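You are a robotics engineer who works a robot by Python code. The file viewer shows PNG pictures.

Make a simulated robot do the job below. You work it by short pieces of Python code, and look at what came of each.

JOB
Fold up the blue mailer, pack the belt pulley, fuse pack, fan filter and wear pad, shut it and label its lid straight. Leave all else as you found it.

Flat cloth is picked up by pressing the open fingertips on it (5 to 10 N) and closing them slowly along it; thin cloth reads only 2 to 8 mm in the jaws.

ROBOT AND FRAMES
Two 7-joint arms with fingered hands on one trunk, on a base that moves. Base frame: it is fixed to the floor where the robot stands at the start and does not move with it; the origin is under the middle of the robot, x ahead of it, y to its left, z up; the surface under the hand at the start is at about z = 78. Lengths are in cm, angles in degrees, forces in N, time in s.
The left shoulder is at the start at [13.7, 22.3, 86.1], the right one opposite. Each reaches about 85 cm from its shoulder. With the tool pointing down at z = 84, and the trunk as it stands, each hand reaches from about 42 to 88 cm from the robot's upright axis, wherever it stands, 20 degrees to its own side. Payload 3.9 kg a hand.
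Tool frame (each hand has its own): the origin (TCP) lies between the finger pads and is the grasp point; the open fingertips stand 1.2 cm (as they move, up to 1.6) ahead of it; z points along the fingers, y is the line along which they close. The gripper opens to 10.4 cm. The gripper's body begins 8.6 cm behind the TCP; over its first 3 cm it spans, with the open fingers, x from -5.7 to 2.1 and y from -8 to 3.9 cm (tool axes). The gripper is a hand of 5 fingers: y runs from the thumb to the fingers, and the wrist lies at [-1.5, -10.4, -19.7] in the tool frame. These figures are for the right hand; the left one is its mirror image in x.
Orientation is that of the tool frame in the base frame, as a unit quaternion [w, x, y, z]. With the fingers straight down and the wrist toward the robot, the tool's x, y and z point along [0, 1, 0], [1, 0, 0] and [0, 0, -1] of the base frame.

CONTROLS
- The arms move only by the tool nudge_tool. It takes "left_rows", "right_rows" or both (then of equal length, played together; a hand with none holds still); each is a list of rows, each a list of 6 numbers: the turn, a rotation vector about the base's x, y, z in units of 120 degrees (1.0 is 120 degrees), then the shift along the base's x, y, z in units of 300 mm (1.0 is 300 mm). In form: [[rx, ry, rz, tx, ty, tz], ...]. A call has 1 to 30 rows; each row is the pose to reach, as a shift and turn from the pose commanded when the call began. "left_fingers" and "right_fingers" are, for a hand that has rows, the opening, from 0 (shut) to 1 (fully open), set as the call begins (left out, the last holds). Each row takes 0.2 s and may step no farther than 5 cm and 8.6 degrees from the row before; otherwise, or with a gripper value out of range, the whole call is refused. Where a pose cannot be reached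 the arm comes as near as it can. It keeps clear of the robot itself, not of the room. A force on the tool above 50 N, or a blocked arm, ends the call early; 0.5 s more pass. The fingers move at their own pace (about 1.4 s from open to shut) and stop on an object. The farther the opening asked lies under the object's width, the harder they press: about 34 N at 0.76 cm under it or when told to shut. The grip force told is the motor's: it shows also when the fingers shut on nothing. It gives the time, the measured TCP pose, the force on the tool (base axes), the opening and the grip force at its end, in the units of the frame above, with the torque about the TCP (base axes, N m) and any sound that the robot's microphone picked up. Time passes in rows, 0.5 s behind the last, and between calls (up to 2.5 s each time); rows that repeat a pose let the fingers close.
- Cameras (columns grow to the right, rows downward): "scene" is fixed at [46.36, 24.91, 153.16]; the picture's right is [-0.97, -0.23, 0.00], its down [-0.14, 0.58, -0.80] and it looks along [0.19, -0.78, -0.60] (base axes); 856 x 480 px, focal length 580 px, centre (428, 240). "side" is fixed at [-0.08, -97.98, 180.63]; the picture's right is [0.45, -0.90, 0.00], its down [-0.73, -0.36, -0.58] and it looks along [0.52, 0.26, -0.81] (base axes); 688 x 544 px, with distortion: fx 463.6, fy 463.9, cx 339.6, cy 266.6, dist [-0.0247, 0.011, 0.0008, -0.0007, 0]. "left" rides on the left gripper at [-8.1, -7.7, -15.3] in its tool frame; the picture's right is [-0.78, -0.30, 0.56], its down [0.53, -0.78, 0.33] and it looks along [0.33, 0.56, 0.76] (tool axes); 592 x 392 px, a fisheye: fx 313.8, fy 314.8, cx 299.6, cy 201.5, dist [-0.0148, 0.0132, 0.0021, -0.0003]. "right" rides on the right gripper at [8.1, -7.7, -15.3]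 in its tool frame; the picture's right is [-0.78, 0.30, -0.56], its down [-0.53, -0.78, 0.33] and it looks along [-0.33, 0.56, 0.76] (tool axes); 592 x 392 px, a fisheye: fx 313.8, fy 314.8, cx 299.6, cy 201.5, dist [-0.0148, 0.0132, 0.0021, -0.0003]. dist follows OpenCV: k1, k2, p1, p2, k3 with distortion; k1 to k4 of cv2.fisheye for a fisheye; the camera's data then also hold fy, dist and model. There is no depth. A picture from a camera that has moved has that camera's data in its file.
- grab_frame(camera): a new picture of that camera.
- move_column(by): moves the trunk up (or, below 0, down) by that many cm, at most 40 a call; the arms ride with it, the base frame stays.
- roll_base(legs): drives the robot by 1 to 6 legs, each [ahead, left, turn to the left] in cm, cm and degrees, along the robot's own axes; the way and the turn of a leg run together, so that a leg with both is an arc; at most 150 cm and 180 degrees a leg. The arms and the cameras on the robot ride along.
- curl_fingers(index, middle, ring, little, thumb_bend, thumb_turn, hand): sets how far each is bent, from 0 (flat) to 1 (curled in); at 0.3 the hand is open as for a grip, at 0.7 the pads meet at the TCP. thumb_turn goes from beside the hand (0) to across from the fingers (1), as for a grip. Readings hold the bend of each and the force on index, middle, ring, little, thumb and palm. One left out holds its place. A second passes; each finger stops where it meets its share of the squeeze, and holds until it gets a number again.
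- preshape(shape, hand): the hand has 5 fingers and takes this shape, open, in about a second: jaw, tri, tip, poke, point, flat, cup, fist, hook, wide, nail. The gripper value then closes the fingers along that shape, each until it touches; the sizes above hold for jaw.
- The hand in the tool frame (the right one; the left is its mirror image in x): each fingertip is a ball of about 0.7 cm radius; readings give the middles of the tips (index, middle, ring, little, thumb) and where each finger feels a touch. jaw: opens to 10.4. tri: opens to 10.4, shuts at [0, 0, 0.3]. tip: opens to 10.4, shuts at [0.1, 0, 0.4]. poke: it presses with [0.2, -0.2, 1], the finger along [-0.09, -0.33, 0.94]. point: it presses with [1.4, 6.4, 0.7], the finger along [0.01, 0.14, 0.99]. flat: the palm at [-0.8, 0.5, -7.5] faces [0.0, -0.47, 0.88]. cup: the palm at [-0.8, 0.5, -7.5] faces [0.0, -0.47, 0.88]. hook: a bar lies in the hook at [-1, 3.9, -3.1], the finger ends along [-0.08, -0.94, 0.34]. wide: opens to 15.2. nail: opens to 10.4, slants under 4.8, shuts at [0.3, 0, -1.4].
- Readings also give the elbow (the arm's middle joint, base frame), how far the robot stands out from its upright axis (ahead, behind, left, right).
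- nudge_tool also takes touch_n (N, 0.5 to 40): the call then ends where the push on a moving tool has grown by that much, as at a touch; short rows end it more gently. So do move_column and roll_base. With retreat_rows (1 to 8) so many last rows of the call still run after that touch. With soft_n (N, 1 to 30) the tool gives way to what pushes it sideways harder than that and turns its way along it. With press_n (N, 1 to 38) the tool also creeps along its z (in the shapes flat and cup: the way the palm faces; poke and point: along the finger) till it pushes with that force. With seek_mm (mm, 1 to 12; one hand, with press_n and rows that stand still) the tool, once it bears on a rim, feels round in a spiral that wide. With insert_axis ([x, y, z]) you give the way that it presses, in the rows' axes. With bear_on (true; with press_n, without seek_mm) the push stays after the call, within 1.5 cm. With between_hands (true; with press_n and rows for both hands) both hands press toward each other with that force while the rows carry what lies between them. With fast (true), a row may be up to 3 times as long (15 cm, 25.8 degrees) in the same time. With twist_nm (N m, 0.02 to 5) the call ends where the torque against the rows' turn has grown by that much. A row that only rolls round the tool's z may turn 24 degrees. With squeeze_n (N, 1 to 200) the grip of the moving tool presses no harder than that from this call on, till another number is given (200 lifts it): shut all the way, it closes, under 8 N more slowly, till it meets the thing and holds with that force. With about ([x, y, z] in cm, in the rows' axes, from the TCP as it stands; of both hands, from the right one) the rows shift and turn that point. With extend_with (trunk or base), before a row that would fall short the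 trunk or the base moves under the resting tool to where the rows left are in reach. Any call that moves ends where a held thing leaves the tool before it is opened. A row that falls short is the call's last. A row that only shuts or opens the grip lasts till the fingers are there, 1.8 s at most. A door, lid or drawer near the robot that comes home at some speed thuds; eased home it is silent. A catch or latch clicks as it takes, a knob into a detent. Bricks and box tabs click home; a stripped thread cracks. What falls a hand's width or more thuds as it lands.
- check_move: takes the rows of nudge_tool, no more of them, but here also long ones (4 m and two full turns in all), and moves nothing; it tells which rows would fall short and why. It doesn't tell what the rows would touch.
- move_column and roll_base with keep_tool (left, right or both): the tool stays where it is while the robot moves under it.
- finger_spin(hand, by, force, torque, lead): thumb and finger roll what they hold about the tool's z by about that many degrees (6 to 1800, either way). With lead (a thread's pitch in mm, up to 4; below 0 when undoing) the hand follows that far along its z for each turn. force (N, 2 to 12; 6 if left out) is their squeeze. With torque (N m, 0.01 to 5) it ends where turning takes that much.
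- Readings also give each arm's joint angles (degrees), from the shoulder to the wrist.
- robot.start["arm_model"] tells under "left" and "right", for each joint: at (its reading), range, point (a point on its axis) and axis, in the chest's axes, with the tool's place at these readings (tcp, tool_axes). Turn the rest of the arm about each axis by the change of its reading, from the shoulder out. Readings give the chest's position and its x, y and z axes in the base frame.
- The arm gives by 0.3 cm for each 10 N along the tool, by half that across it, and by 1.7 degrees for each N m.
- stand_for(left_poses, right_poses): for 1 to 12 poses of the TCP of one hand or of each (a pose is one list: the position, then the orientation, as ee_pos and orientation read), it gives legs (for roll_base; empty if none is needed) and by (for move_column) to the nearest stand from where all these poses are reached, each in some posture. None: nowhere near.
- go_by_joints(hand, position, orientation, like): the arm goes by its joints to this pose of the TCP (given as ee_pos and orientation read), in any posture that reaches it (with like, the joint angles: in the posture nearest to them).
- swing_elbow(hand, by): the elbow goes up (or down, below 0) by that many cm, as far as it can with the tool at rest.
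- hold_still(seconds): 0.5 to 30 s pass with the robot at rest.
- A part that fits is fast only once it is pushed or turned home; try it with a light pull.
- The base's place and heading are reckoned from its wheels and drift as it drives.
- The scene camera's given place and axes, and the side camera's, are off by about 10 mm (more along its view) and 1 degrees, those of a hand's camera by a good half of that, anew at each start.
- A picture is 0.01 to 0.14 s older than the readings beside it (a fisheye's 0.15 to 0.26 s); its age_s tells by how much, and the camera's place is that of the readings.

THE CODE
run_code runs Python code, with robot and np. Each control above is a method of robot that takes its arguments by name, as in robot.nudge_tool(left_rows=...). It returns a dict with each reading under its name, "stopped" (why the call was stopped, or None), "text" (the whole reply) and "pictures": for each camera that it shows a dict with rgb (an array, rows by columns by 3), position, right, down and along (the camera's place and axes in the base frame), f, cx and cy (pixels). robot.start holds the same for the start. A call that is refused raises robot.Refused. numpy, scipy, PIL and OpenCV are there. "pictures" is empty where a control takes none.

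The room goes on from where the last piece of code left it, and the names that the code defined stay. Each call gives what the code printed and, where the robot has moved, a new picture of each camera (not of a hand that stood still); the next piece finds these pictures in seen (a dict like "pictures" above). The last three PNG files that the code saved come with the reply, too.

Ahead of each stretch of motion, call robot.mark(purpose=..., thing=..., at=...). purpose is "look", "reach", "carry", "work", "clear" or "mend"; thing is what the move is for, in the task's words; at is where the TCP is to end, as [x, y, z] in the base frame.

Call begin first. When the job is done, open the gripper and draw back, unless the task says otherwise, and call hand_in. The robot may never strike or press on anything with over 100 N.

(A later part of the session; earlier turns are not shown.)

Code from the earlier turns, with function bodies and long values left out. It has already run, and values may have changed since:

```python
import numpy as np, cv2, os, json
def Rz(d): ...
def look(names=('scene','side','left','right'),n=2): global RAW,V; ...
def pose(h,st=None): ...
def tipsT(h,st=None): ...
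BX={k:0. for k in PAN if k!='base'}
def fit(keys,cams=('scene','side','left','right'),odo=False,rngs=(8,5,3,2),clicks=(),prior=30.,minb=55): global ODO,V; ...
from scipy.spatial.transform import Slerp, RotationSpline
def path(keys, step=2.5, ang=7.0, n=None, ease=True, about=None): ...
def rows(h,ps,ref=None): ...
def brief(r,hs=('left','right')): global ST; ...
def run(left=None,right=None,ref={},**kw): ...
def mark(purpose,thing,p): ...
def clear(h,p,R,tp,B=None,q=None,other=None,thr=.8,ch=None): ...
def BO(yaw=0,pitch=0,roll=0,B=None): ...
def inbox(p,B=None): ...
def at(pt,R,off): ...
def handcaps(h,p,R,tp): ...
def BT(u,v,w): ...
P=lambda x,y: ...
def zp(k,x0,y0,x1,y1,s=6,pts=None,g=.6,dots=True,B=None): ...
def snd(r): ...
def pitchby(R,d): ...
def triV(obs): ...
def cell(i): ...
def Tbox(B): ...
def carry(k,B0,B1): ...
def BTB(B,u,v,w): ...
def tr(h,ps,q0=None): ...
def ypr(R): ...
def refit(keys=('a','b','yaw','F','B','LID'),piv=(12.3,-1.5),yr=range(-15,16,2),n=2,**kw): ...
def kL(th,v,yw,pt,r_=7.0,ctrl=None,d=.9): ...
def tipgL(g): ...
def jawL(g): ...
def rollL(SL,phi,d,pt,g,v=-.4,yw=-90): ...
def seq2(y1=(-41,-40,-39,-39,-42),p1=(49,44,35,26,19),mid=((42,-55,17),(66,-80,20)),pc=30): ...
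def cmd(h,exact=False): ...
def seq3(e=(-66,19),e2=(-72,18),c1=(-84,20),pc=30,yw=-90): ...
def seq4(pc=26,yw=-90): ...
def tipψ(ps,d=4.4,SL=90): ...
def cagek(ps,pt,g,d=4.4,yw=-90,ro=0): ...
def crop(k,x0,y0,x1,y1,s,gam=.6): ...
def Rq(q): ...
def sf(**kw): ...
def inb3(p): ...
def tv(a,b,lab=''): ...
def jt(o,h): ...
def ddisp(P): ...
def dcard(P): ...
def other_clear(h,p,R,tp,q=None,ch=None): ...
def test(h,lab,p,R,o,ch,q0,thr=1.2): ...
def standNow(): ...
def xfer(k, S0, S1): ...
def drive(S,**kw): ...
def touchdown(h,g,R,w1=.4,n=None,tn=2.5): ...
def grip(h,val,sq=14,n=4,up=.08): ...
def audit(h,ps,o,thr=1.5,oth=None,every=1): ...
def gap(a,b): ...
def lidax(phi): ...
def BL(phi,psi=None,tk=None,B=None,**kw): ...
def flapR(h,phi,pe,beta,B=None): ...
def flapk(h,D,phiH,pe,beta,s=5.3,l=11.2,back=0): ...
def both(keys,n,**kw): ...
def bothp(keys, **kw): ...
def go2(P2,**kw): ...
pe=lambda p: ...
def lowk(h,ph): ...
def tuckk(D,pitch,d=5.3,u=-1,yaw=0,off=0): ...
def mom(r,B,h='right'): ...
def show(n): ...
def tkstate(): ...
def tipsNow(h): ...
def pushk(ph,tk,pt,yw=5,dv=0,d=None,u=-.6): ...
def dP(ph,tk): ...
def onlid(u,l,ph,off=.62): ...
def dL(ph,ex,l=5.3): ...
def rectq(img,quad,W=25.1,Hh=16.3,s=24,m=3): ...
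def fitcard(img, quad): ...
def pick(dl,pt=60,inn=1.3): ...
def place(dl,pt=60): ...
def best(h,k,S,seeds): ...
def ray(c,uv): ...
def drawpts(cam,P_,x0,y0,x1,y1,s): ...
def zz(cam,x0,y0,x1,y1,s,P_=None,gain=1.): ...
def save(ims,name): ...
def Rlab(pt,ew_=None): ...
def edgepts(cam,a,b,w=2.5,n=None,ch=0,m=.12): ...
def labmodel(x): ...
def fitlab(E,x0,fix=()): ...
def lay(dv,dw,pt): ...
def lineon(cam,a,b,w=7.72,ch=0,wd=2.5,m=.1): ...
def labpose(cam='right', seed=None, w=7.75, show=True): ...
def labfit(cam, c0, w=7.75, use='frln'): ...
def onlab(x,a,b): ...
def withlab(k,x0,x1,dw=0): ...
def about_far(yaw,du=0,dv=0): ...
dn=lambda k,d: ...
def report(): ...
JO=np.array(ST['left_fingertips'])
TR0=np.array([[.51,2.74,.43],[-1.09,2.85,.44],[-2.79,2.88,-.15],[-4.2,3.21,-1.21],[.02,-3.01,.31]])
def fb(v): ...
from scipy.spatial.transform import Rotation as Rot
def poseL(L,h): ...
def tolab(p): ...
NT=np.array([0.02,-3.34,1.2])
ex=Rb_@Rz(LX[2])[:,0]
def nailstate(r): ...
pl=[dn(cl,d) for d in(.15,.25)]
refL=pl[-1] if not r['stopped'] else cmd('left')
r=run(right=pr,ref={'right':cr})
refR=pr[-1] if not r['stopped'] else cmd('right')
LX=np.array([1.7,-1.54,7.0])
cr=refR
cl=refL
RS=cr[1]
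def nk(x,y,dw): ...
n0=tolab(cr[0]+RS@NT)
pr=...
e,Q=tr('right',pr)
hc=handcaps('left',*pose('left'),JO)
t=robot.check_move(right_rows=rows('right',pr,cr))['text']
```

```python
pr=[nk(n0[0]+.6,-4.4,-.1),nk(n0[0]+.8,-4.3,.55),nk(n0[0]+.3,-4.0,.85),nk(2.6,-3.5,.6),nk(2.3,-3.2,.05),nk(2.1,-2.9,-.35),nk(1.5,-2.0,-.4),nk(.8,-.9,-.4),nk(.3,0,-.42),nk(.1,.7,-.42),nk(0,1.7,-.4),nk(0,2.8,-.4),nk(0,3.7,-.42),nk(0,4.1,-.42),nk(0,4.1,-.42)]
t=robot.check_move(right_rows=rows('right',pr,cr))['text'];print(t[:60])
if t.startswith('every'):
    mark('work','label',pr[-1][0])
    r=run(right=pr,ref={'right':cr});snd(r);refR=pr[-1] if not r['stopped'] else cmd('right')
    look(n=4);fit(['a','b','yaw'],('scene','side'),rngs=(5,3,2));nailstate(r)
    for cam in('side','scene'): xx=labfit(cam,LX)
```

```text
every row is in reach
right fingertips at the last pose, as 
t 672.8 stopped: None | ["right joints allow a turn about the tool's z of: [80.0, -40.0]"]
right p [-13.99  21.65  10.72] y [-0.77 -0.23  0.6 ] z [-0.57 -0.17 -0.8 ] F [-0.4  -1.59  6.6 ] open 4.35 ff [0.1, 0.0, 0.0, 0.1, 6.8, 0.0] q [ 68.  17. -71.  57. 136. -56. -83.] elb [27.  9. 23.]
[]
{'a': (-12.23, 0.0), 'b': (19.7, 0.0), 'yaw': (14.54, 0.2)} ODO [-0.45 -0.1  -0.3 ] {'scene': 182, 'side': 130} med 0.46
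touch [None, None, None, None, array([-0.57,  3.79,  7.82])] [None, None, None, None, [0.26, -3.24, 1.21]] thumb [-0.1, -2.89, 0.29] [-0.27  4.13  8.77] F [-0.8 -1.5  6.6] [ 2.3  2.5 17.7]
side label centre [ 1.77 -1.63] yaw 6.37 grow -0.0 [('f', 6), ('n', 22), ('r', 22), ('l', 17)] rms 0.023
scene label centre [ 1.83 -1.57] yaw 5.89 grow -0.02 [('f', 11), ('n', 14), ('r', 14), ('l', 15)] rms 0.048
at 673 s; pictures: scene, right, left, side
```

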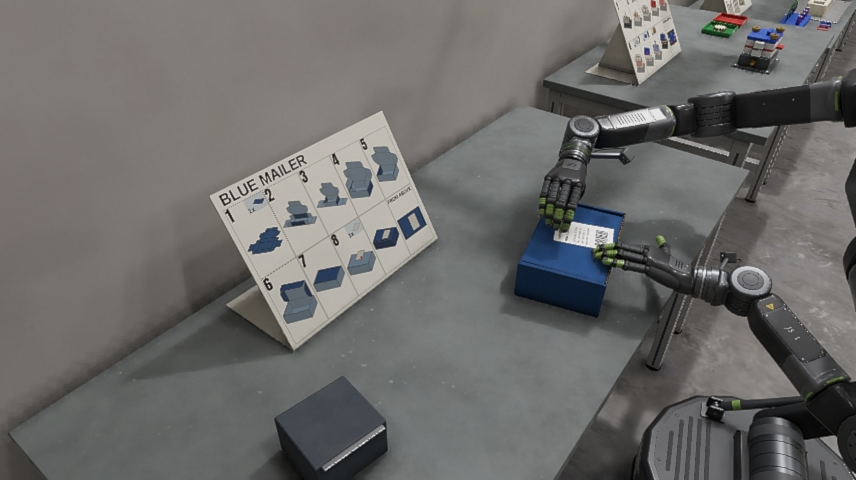

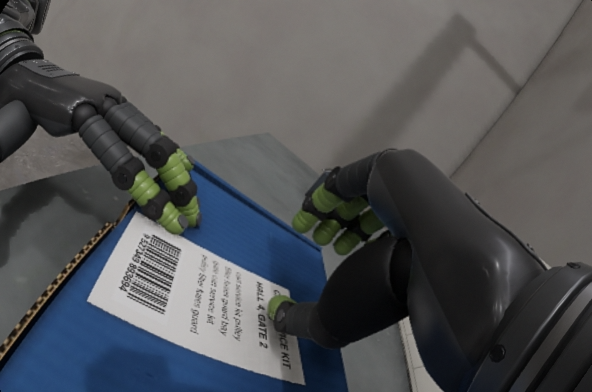

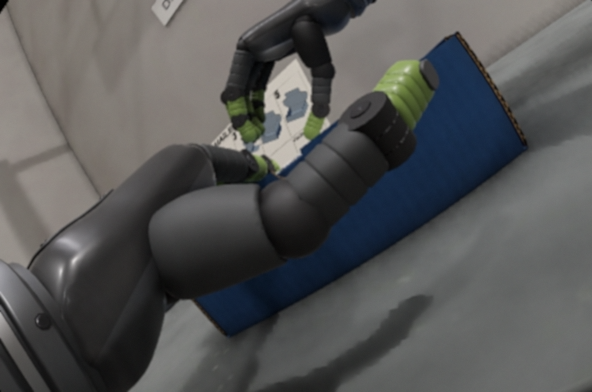

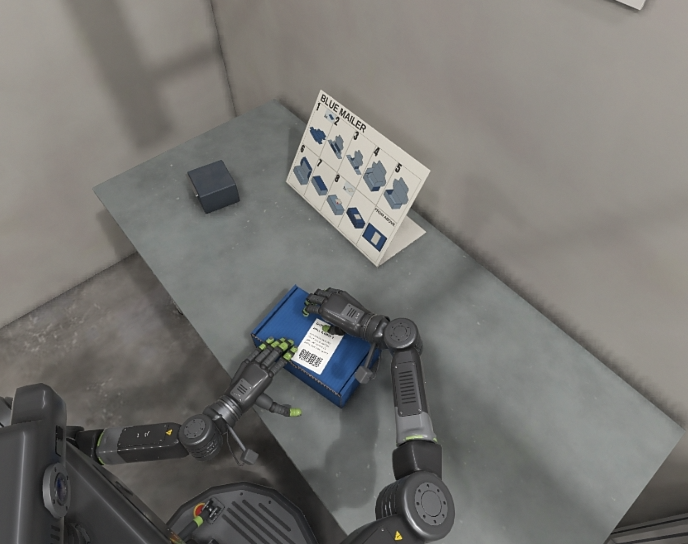

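```python
cr=refR;cl=refL;Rb_=Rz(BX['yaw'])
RRe=BO(65,25);sl=Slerp([0,1],Rot.from_matrix([cr[1],RRe]))
prA=path([cr,(cr[0]+[.3,-.1,3.5],cr[1]),(cr[0]+[6,-2,9],sl(.35).as_matrix()),(cr[0]+[20,-7,13],RRe)],step=3.2,ang=6)
plA=path([cl,(cl[0]+[0,-.1,3.5],cl[1]),(cl[0]+[-1.5,-1,9],cl[1]),(cl[0]+[-5,-2,15],cl[1])],n=len(prA))
eL,QL=tr('left',plA);eR,QR=tr('right',prA);print(len(prA),QL[-1].round(),QR[-1].round(),np.abs(np.diff(QL,axis=0)).max().round(),np.abs(np.diff(QR,axis=0)).max().round())
print([np.round(k[0]-cr[0],1).tolist() for k in prA[:4]],[np.round(k[0]-cl[0],1).tolist() for k in plA[:4]])
t=robot.check_move(left_rows=rows('left',plA,cl),right_rows=rows('right',prA,cr))['text'];print(t[:60])
if t.startswith('every'):
    mark('clear','blue mailer',prA[-1][0])
    r=run(left=plA,right=prA,ref={'left':cl,'right':cr},right_fingers=1.0);snd(r);refL=plA[-1];refR=prA[-1]
    look(n=5);fit(['a','b','yaw','LID'],('scene','side'),rngs=(5,3,2));print('phi',180-BX['B']-BX['LID'])
    for cam in('side','scene'): xx=labfit(cam,LX)
    save([zz('side',235,270,395,420,6),zz('scene',500,180,640,330,6)],'d2.png')
```

```text
10 [  7.  29. -37. 143. -33. -68.  47.] [ 69.  63. -60. 120. 100. -42. -17.] 4.0 10.0
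[[0.1, -0.0, 1.6], [0.6, -0.2, 4.3], [2.4, -0.8, 6.6], [5.1, -1.7, 8.5]] [[0.0, -0.0, 0.9], [0.0, -0.1, 2.7], [-0.1, -0.2, 4.5], [-0.5, -0.5, 6.3]]
left hand would fall short: row 10 (row 10: joint 4 at its e
at 673 s; pictures: scene, side
```

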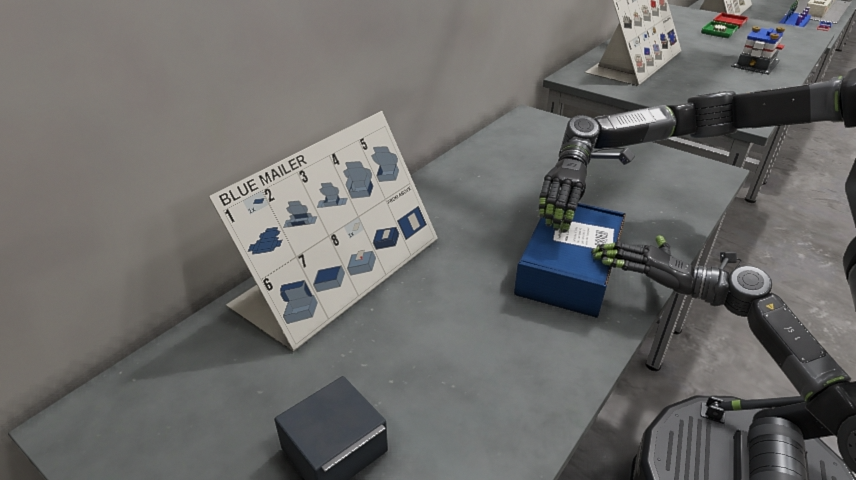

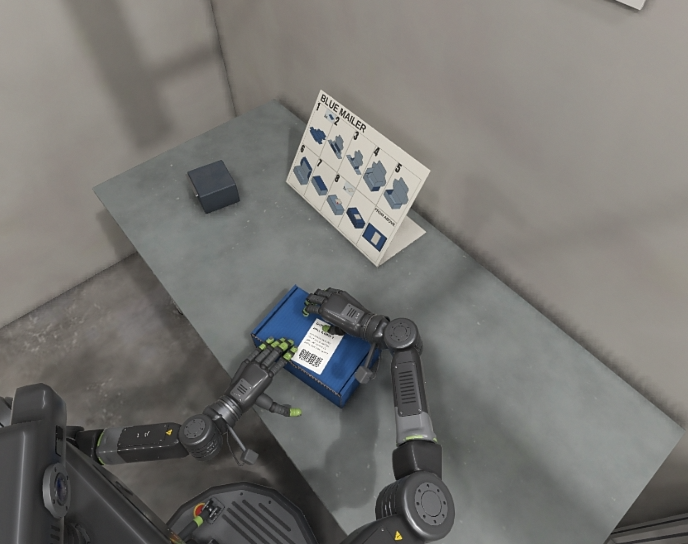

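```python
for d,yw,pt in[((-16,1,21),5,25),((-20,2,20),10,25),((-20,2,20),10,15),((-22,0,20),0,20)]:
    RLe=BO(yw,pt);slL=Slerp([0,1],Rot.from_matrix([cl[1],RLe]));d=np.array(d,float)
    PL=path([cl,(cl[0]+[0,0,3.5],cl[1]),(cl[0]+[-2,.5,10],slL(.2).as_matrix()),(cl[0]+d*[.55,.8,.8],slL(.6).as_matrix()),(cl[0]+d,RLe)],n=12)
    eL,QL=tr('left',PL);t=robot.check_move(left_rows=rows('left',PL,cl))['text']
    print(d,yw,pt,QL[-1].round(),QL[:,3].max().round(),t[:50],[round(k[0][2]-cl[0][2],1) for k in PL])
```

```text
[-16.   1.  21.] 5 25 [ 32.  29. -13. 137.  12. -99.  32.] 141.0 every row is in reach
left fingertips at the last  [np.float64(1.3), np.float64(3.8), np.float64(6.4), np.float64(8.9), np.float64(11.0), np.float64(13.0), np.float64(14.8), np.float64(16.4), np.float64(17.9), np.float64(19.2), np.float64(20.5), np.float64(21.0)]
[-20.   2.  20.] 10 25 [ 31.  31. -10. 132.  10. -95.  32.] 139.0 every row is in reach
left fingertips at the last  [np.float64(1.4), np.float64(4.2), np.float64(7.1), np.float64(9.7), np.float64(11.6), np.float64(13.2), np.float64(14.7), np.float64(16.0), np.float64(17.3), np.float64(18.4), np.float64(19.5), np.float64(20.0)]
[-20.   2.  20.] 10 15 [  38.   31.  -12.  127.   18. -105.   32.] 138.0 every row is in reach
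left fingertips at the last  [np.float64(1.4), np.float64(4.2), np.float64(7.1), np.float64(9.7), np.float64(11.6), np.float64(13.2), np.float64(14.7), np.float64(16.0), np.float64(17.3), np.float64(18.4), np.float64(19.5), np.float64(20.0)]
[-22.   0.  20.] 0 20 [ 29.  49.  -8. 131.  35. -85.  35.] 141.0 every row is in reach
left fingertips at the last  [np.float64(1.5), np.float64(4.5), np.float64(7.5), np.float64(10.1), np.float64(11.9), np.float64(13.5), np.float64(14.8), np.float64(16.1), np.float64(17.3), np.float64(18.5), np.float64(19.5), np.float64(20.0)]
at 673 s; pictures: scene, side
```

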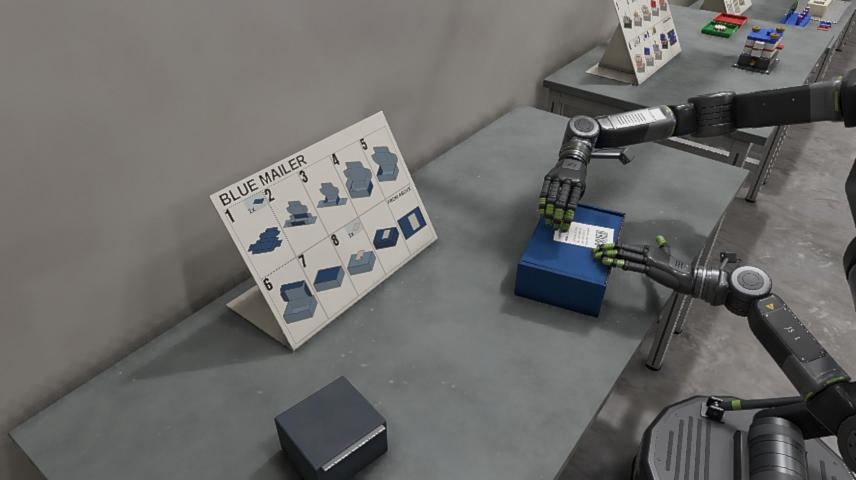

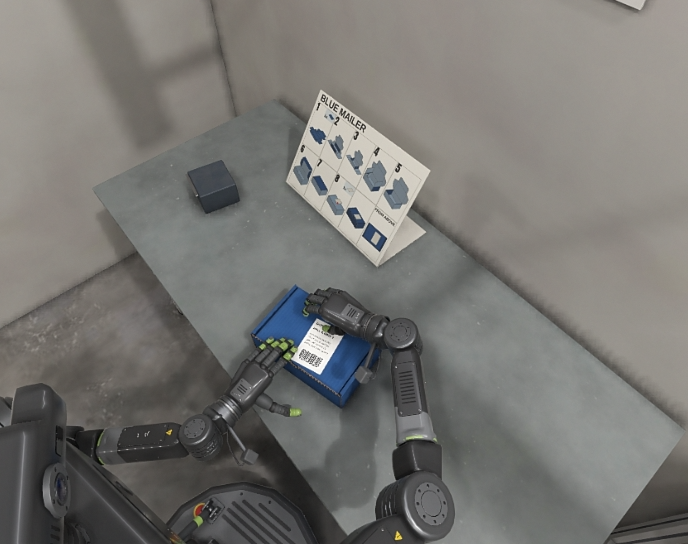

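```python
d=np.array((-20,2,20.));RLe=BO(10,28);slL=Slerp([0,1],Rot.from_matrix([cl[1],RLe]))
PL=path([cl,(cl[0]+[0,0,3.5],cl[1]),(cl[0]+[-2,.5,10],slL(.2).as_matrix()),(cl[0]+d*[.55,.8,.8],slL(.6).as_matrix()),(cl[0]+d,RLe)],n=12)
PR=path([cr,(cr[0]+[.3,-.1,3.5],cr[1]),(cr[0]+[6,-2,9],sl(.35).as_matrix()),(cr[0]+[24,-7,14],RRe)],n=12)
t=robot.check_move(left_rows=rows('left',PL,cl),right_rows=rows('right',PR,cr))['text'];print(t[:60])
if t.startswith('every'):
    mark('clear','blue mailer',PR[-1][0])
    r=run(left=PL[:5],right=PR[:5],ref={'left':cl,'right':cr},right_fingers=1.0);snd(r)
    if not r['stopped']:
        r=run(left=PL[5:],right=PR[5:],ref={'left':PL[4],'right':PR[4]},left_fingers=1.0);snd(r);refL=PL[-1];refR=PR[-1]
    look(n=6);fit(['a','b','yaw','LID'],('scene','side'),rngs=(5,3,2));print('phi',180-BX['B']-BX['LID'])
    for cam in('side','scene','right'):
        try: xx=labfit(cam,LX)
        except Exception as e: print(cam,e)
    save([zz('side',235,270,395,420,6),zz('scene',500,180,640,330,6)],'d2.png')
```

```text
every row is in reach
left fingertips at the last pose, as n
t 675.2 stopped: None | ["left joints allow a turn about the tool's z of: [320.0, -50.0]", "right joints allow a turn about the tool's z of: [20.0, -140.0]"]
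left p [-15.99  10.29  13.22] y [-0.21  0.74  0.64] z [-0.18  0.61 -0.77] F [-0.42  0.47 -1.2 ] open 12.42 ff [0.0, 0.1, 0.1, 0.1, 0.0, 0.0] q [ 11.  22. -40. 137. -34. -73.  46.] elb [-29. -30.   6.]
right p [-7.27 19.66 19.62] y [-0.84 -0.09  0.53] z [-0.52 -0.07 -0.85] F [0.7  0.41 0.6 ] open 9.85 ff [0.0, 0.1, 0.1, 0.0, 0.1, 0.0] q [ 79.  37. -78.  90. 129. -40. -55.] elb [38.  9. 30.]
[]
t 677.2 stopped: None | ["left joints allow a turn about the tool's z of: [250.0, -80.0]", "right joints allow a turn about the tool's z of: [10.0, -170.0]"]
left p [-32.6   11.52  21.59] y [-0.36  0.81  0.46] z [-0.19  0.42 -0.89] F [-0.59 -0.15  0.4 ] open 10.41 ff [0.1, 0.1, 0.0, 0.0, 0.1, 0.0] q [ 29.  33. -11. 134.  10. -92.  34.] elb [-37. -23.  12.]
right p [ 9.96 14.83 24.25] y [-0.9   0.16  0.41] z [-0.41  0.07 -0.91] F [-0.12  0.28  0.8 ] open 9.85 ff [0.1, 0.0, 0.0, 0.1, 0.0, 0.0] q [ 91.  72. -83. 121. 118. -37. -30.] elb [54. -2. 36.]
[]
{'a': (-12.08, 0.0), 'b': (19.69, 0.0), 'yaw': (14.08, 0.1), 'LID': (90.0, 30.0)} ODO [-0.45 -0.1  -0.3 ] {'scene': 191, 'side': 244} med 0.33
phi -9.81022085255745e-05
side label centre [ 1.63 -1.55] yaw 6.98 grow 0.0 [('f', 24), ('n', 22), ('r', 24), ('l', 24)] rms 0.028
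scene label centre [ 1.59 -1.06] yaw 4.48 grow 0.0 [('f', 0), ('n', 0), ('r', 0), ('l', 23)] rms 0.028
right label centre [ 1.52 -1.55] yaw 7.41 grow 0.07 [('f', 24), ('n', 24), ('r', 24), ('l', 24)] rms 0.06
at 677 s; pictures: scene, right, left, side, d2.png
```

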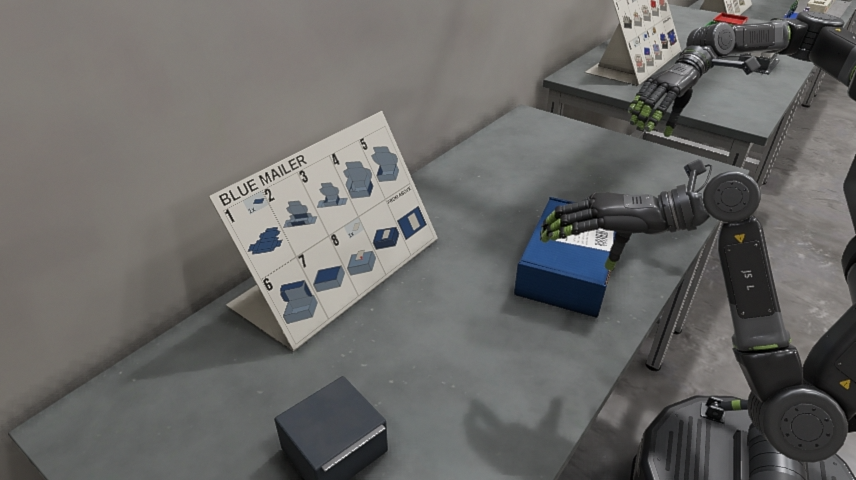

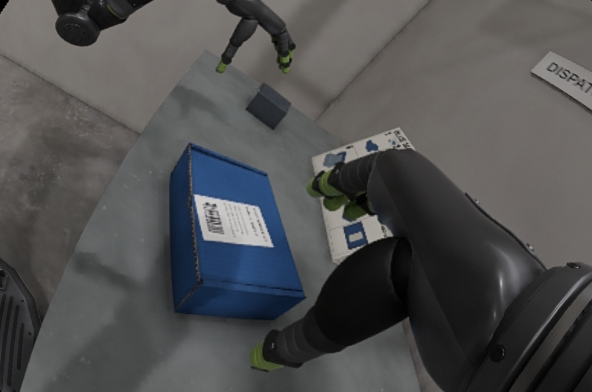

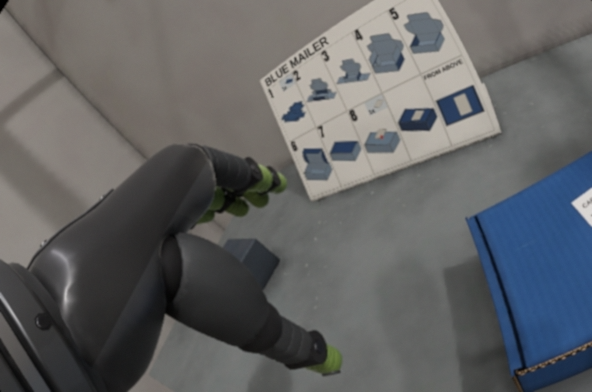

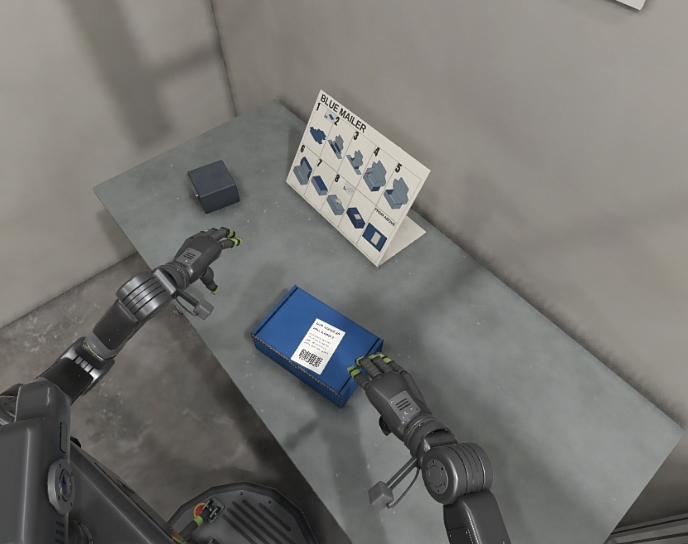

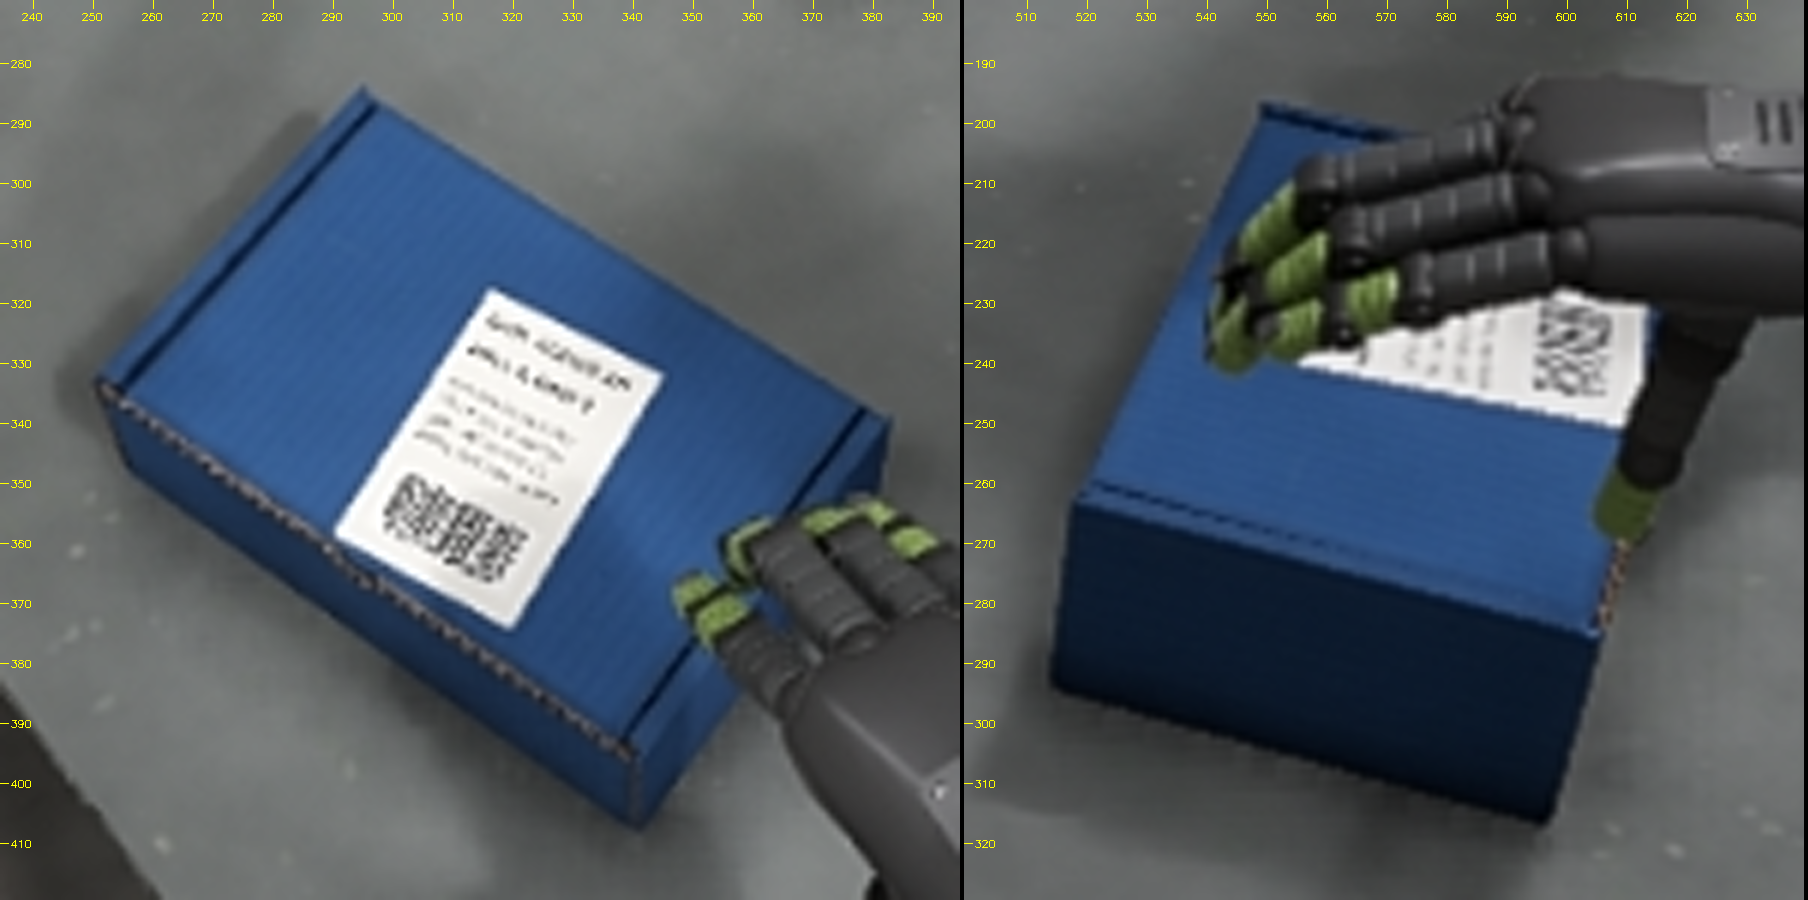

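```python
save([zz('right',155,130,320,330,5,None,1.3),zz('scene',265,365,405,480,6,None,1.3)],'d1.png')
print(pose('left')[0].round(1),pose('right')[0].round(1),ST['left_opening'],ST['right_opening'])
```

```text
[-32.6  11.5  21.6] [10.  14.8 24.2] 10.41 9.85
at 677 s; pictures: d1.png
```

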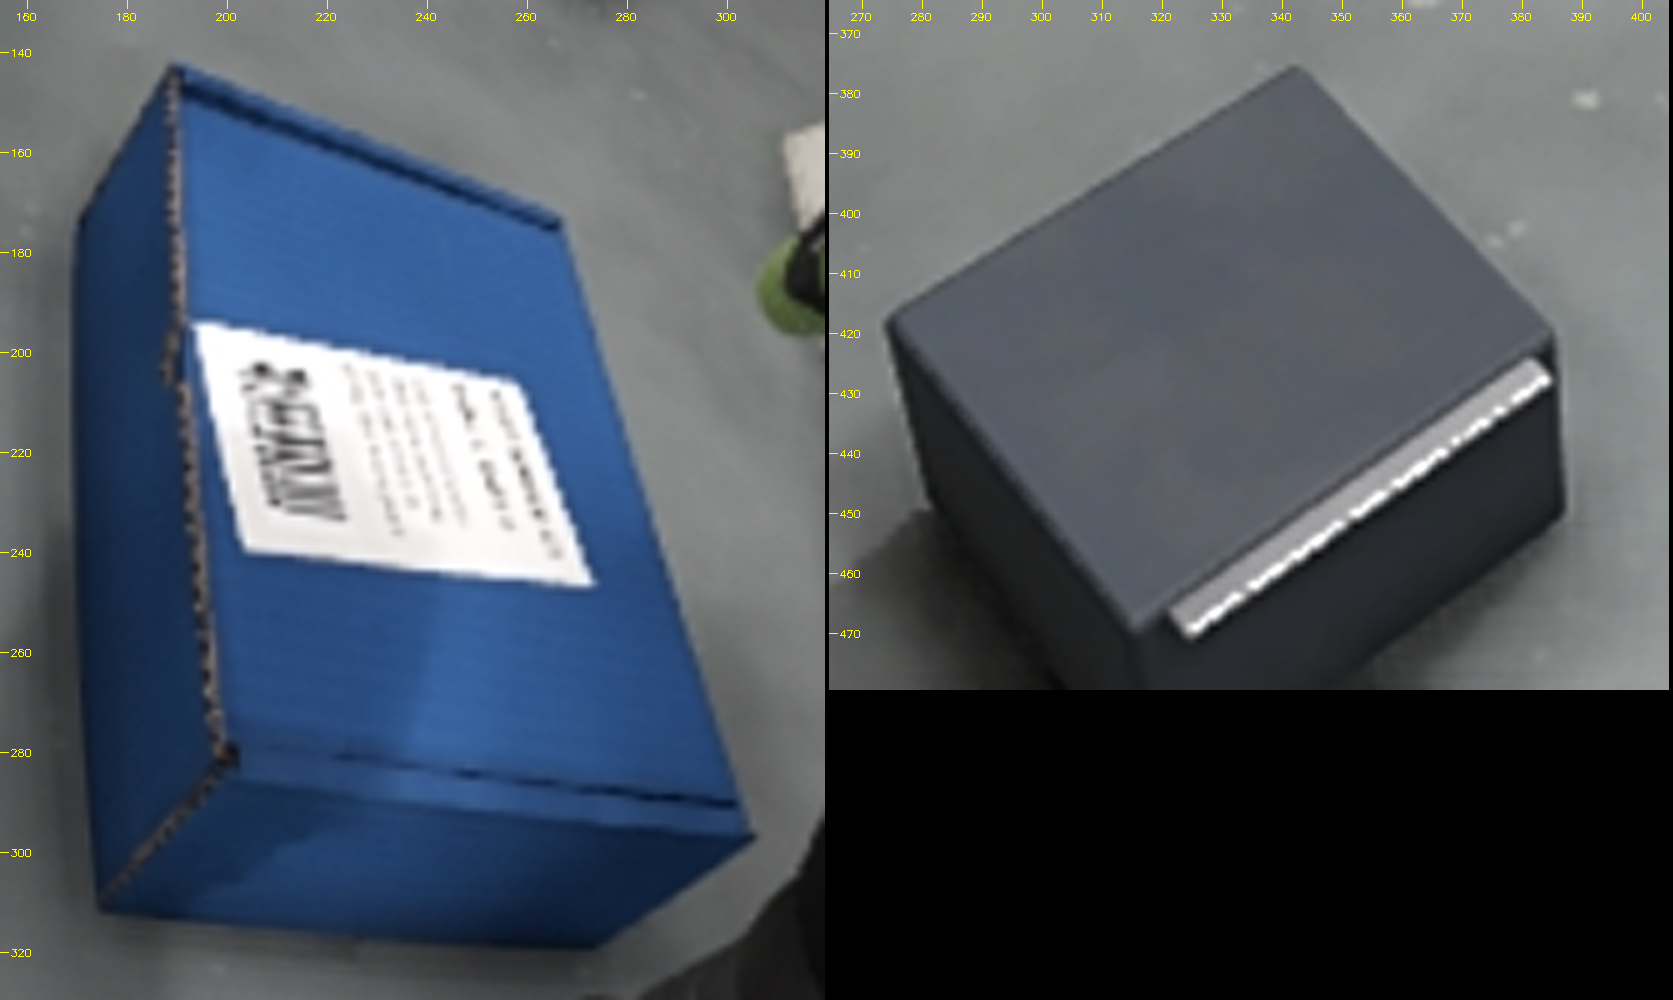

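Request:
hand_in()

```text
Handed in.
```

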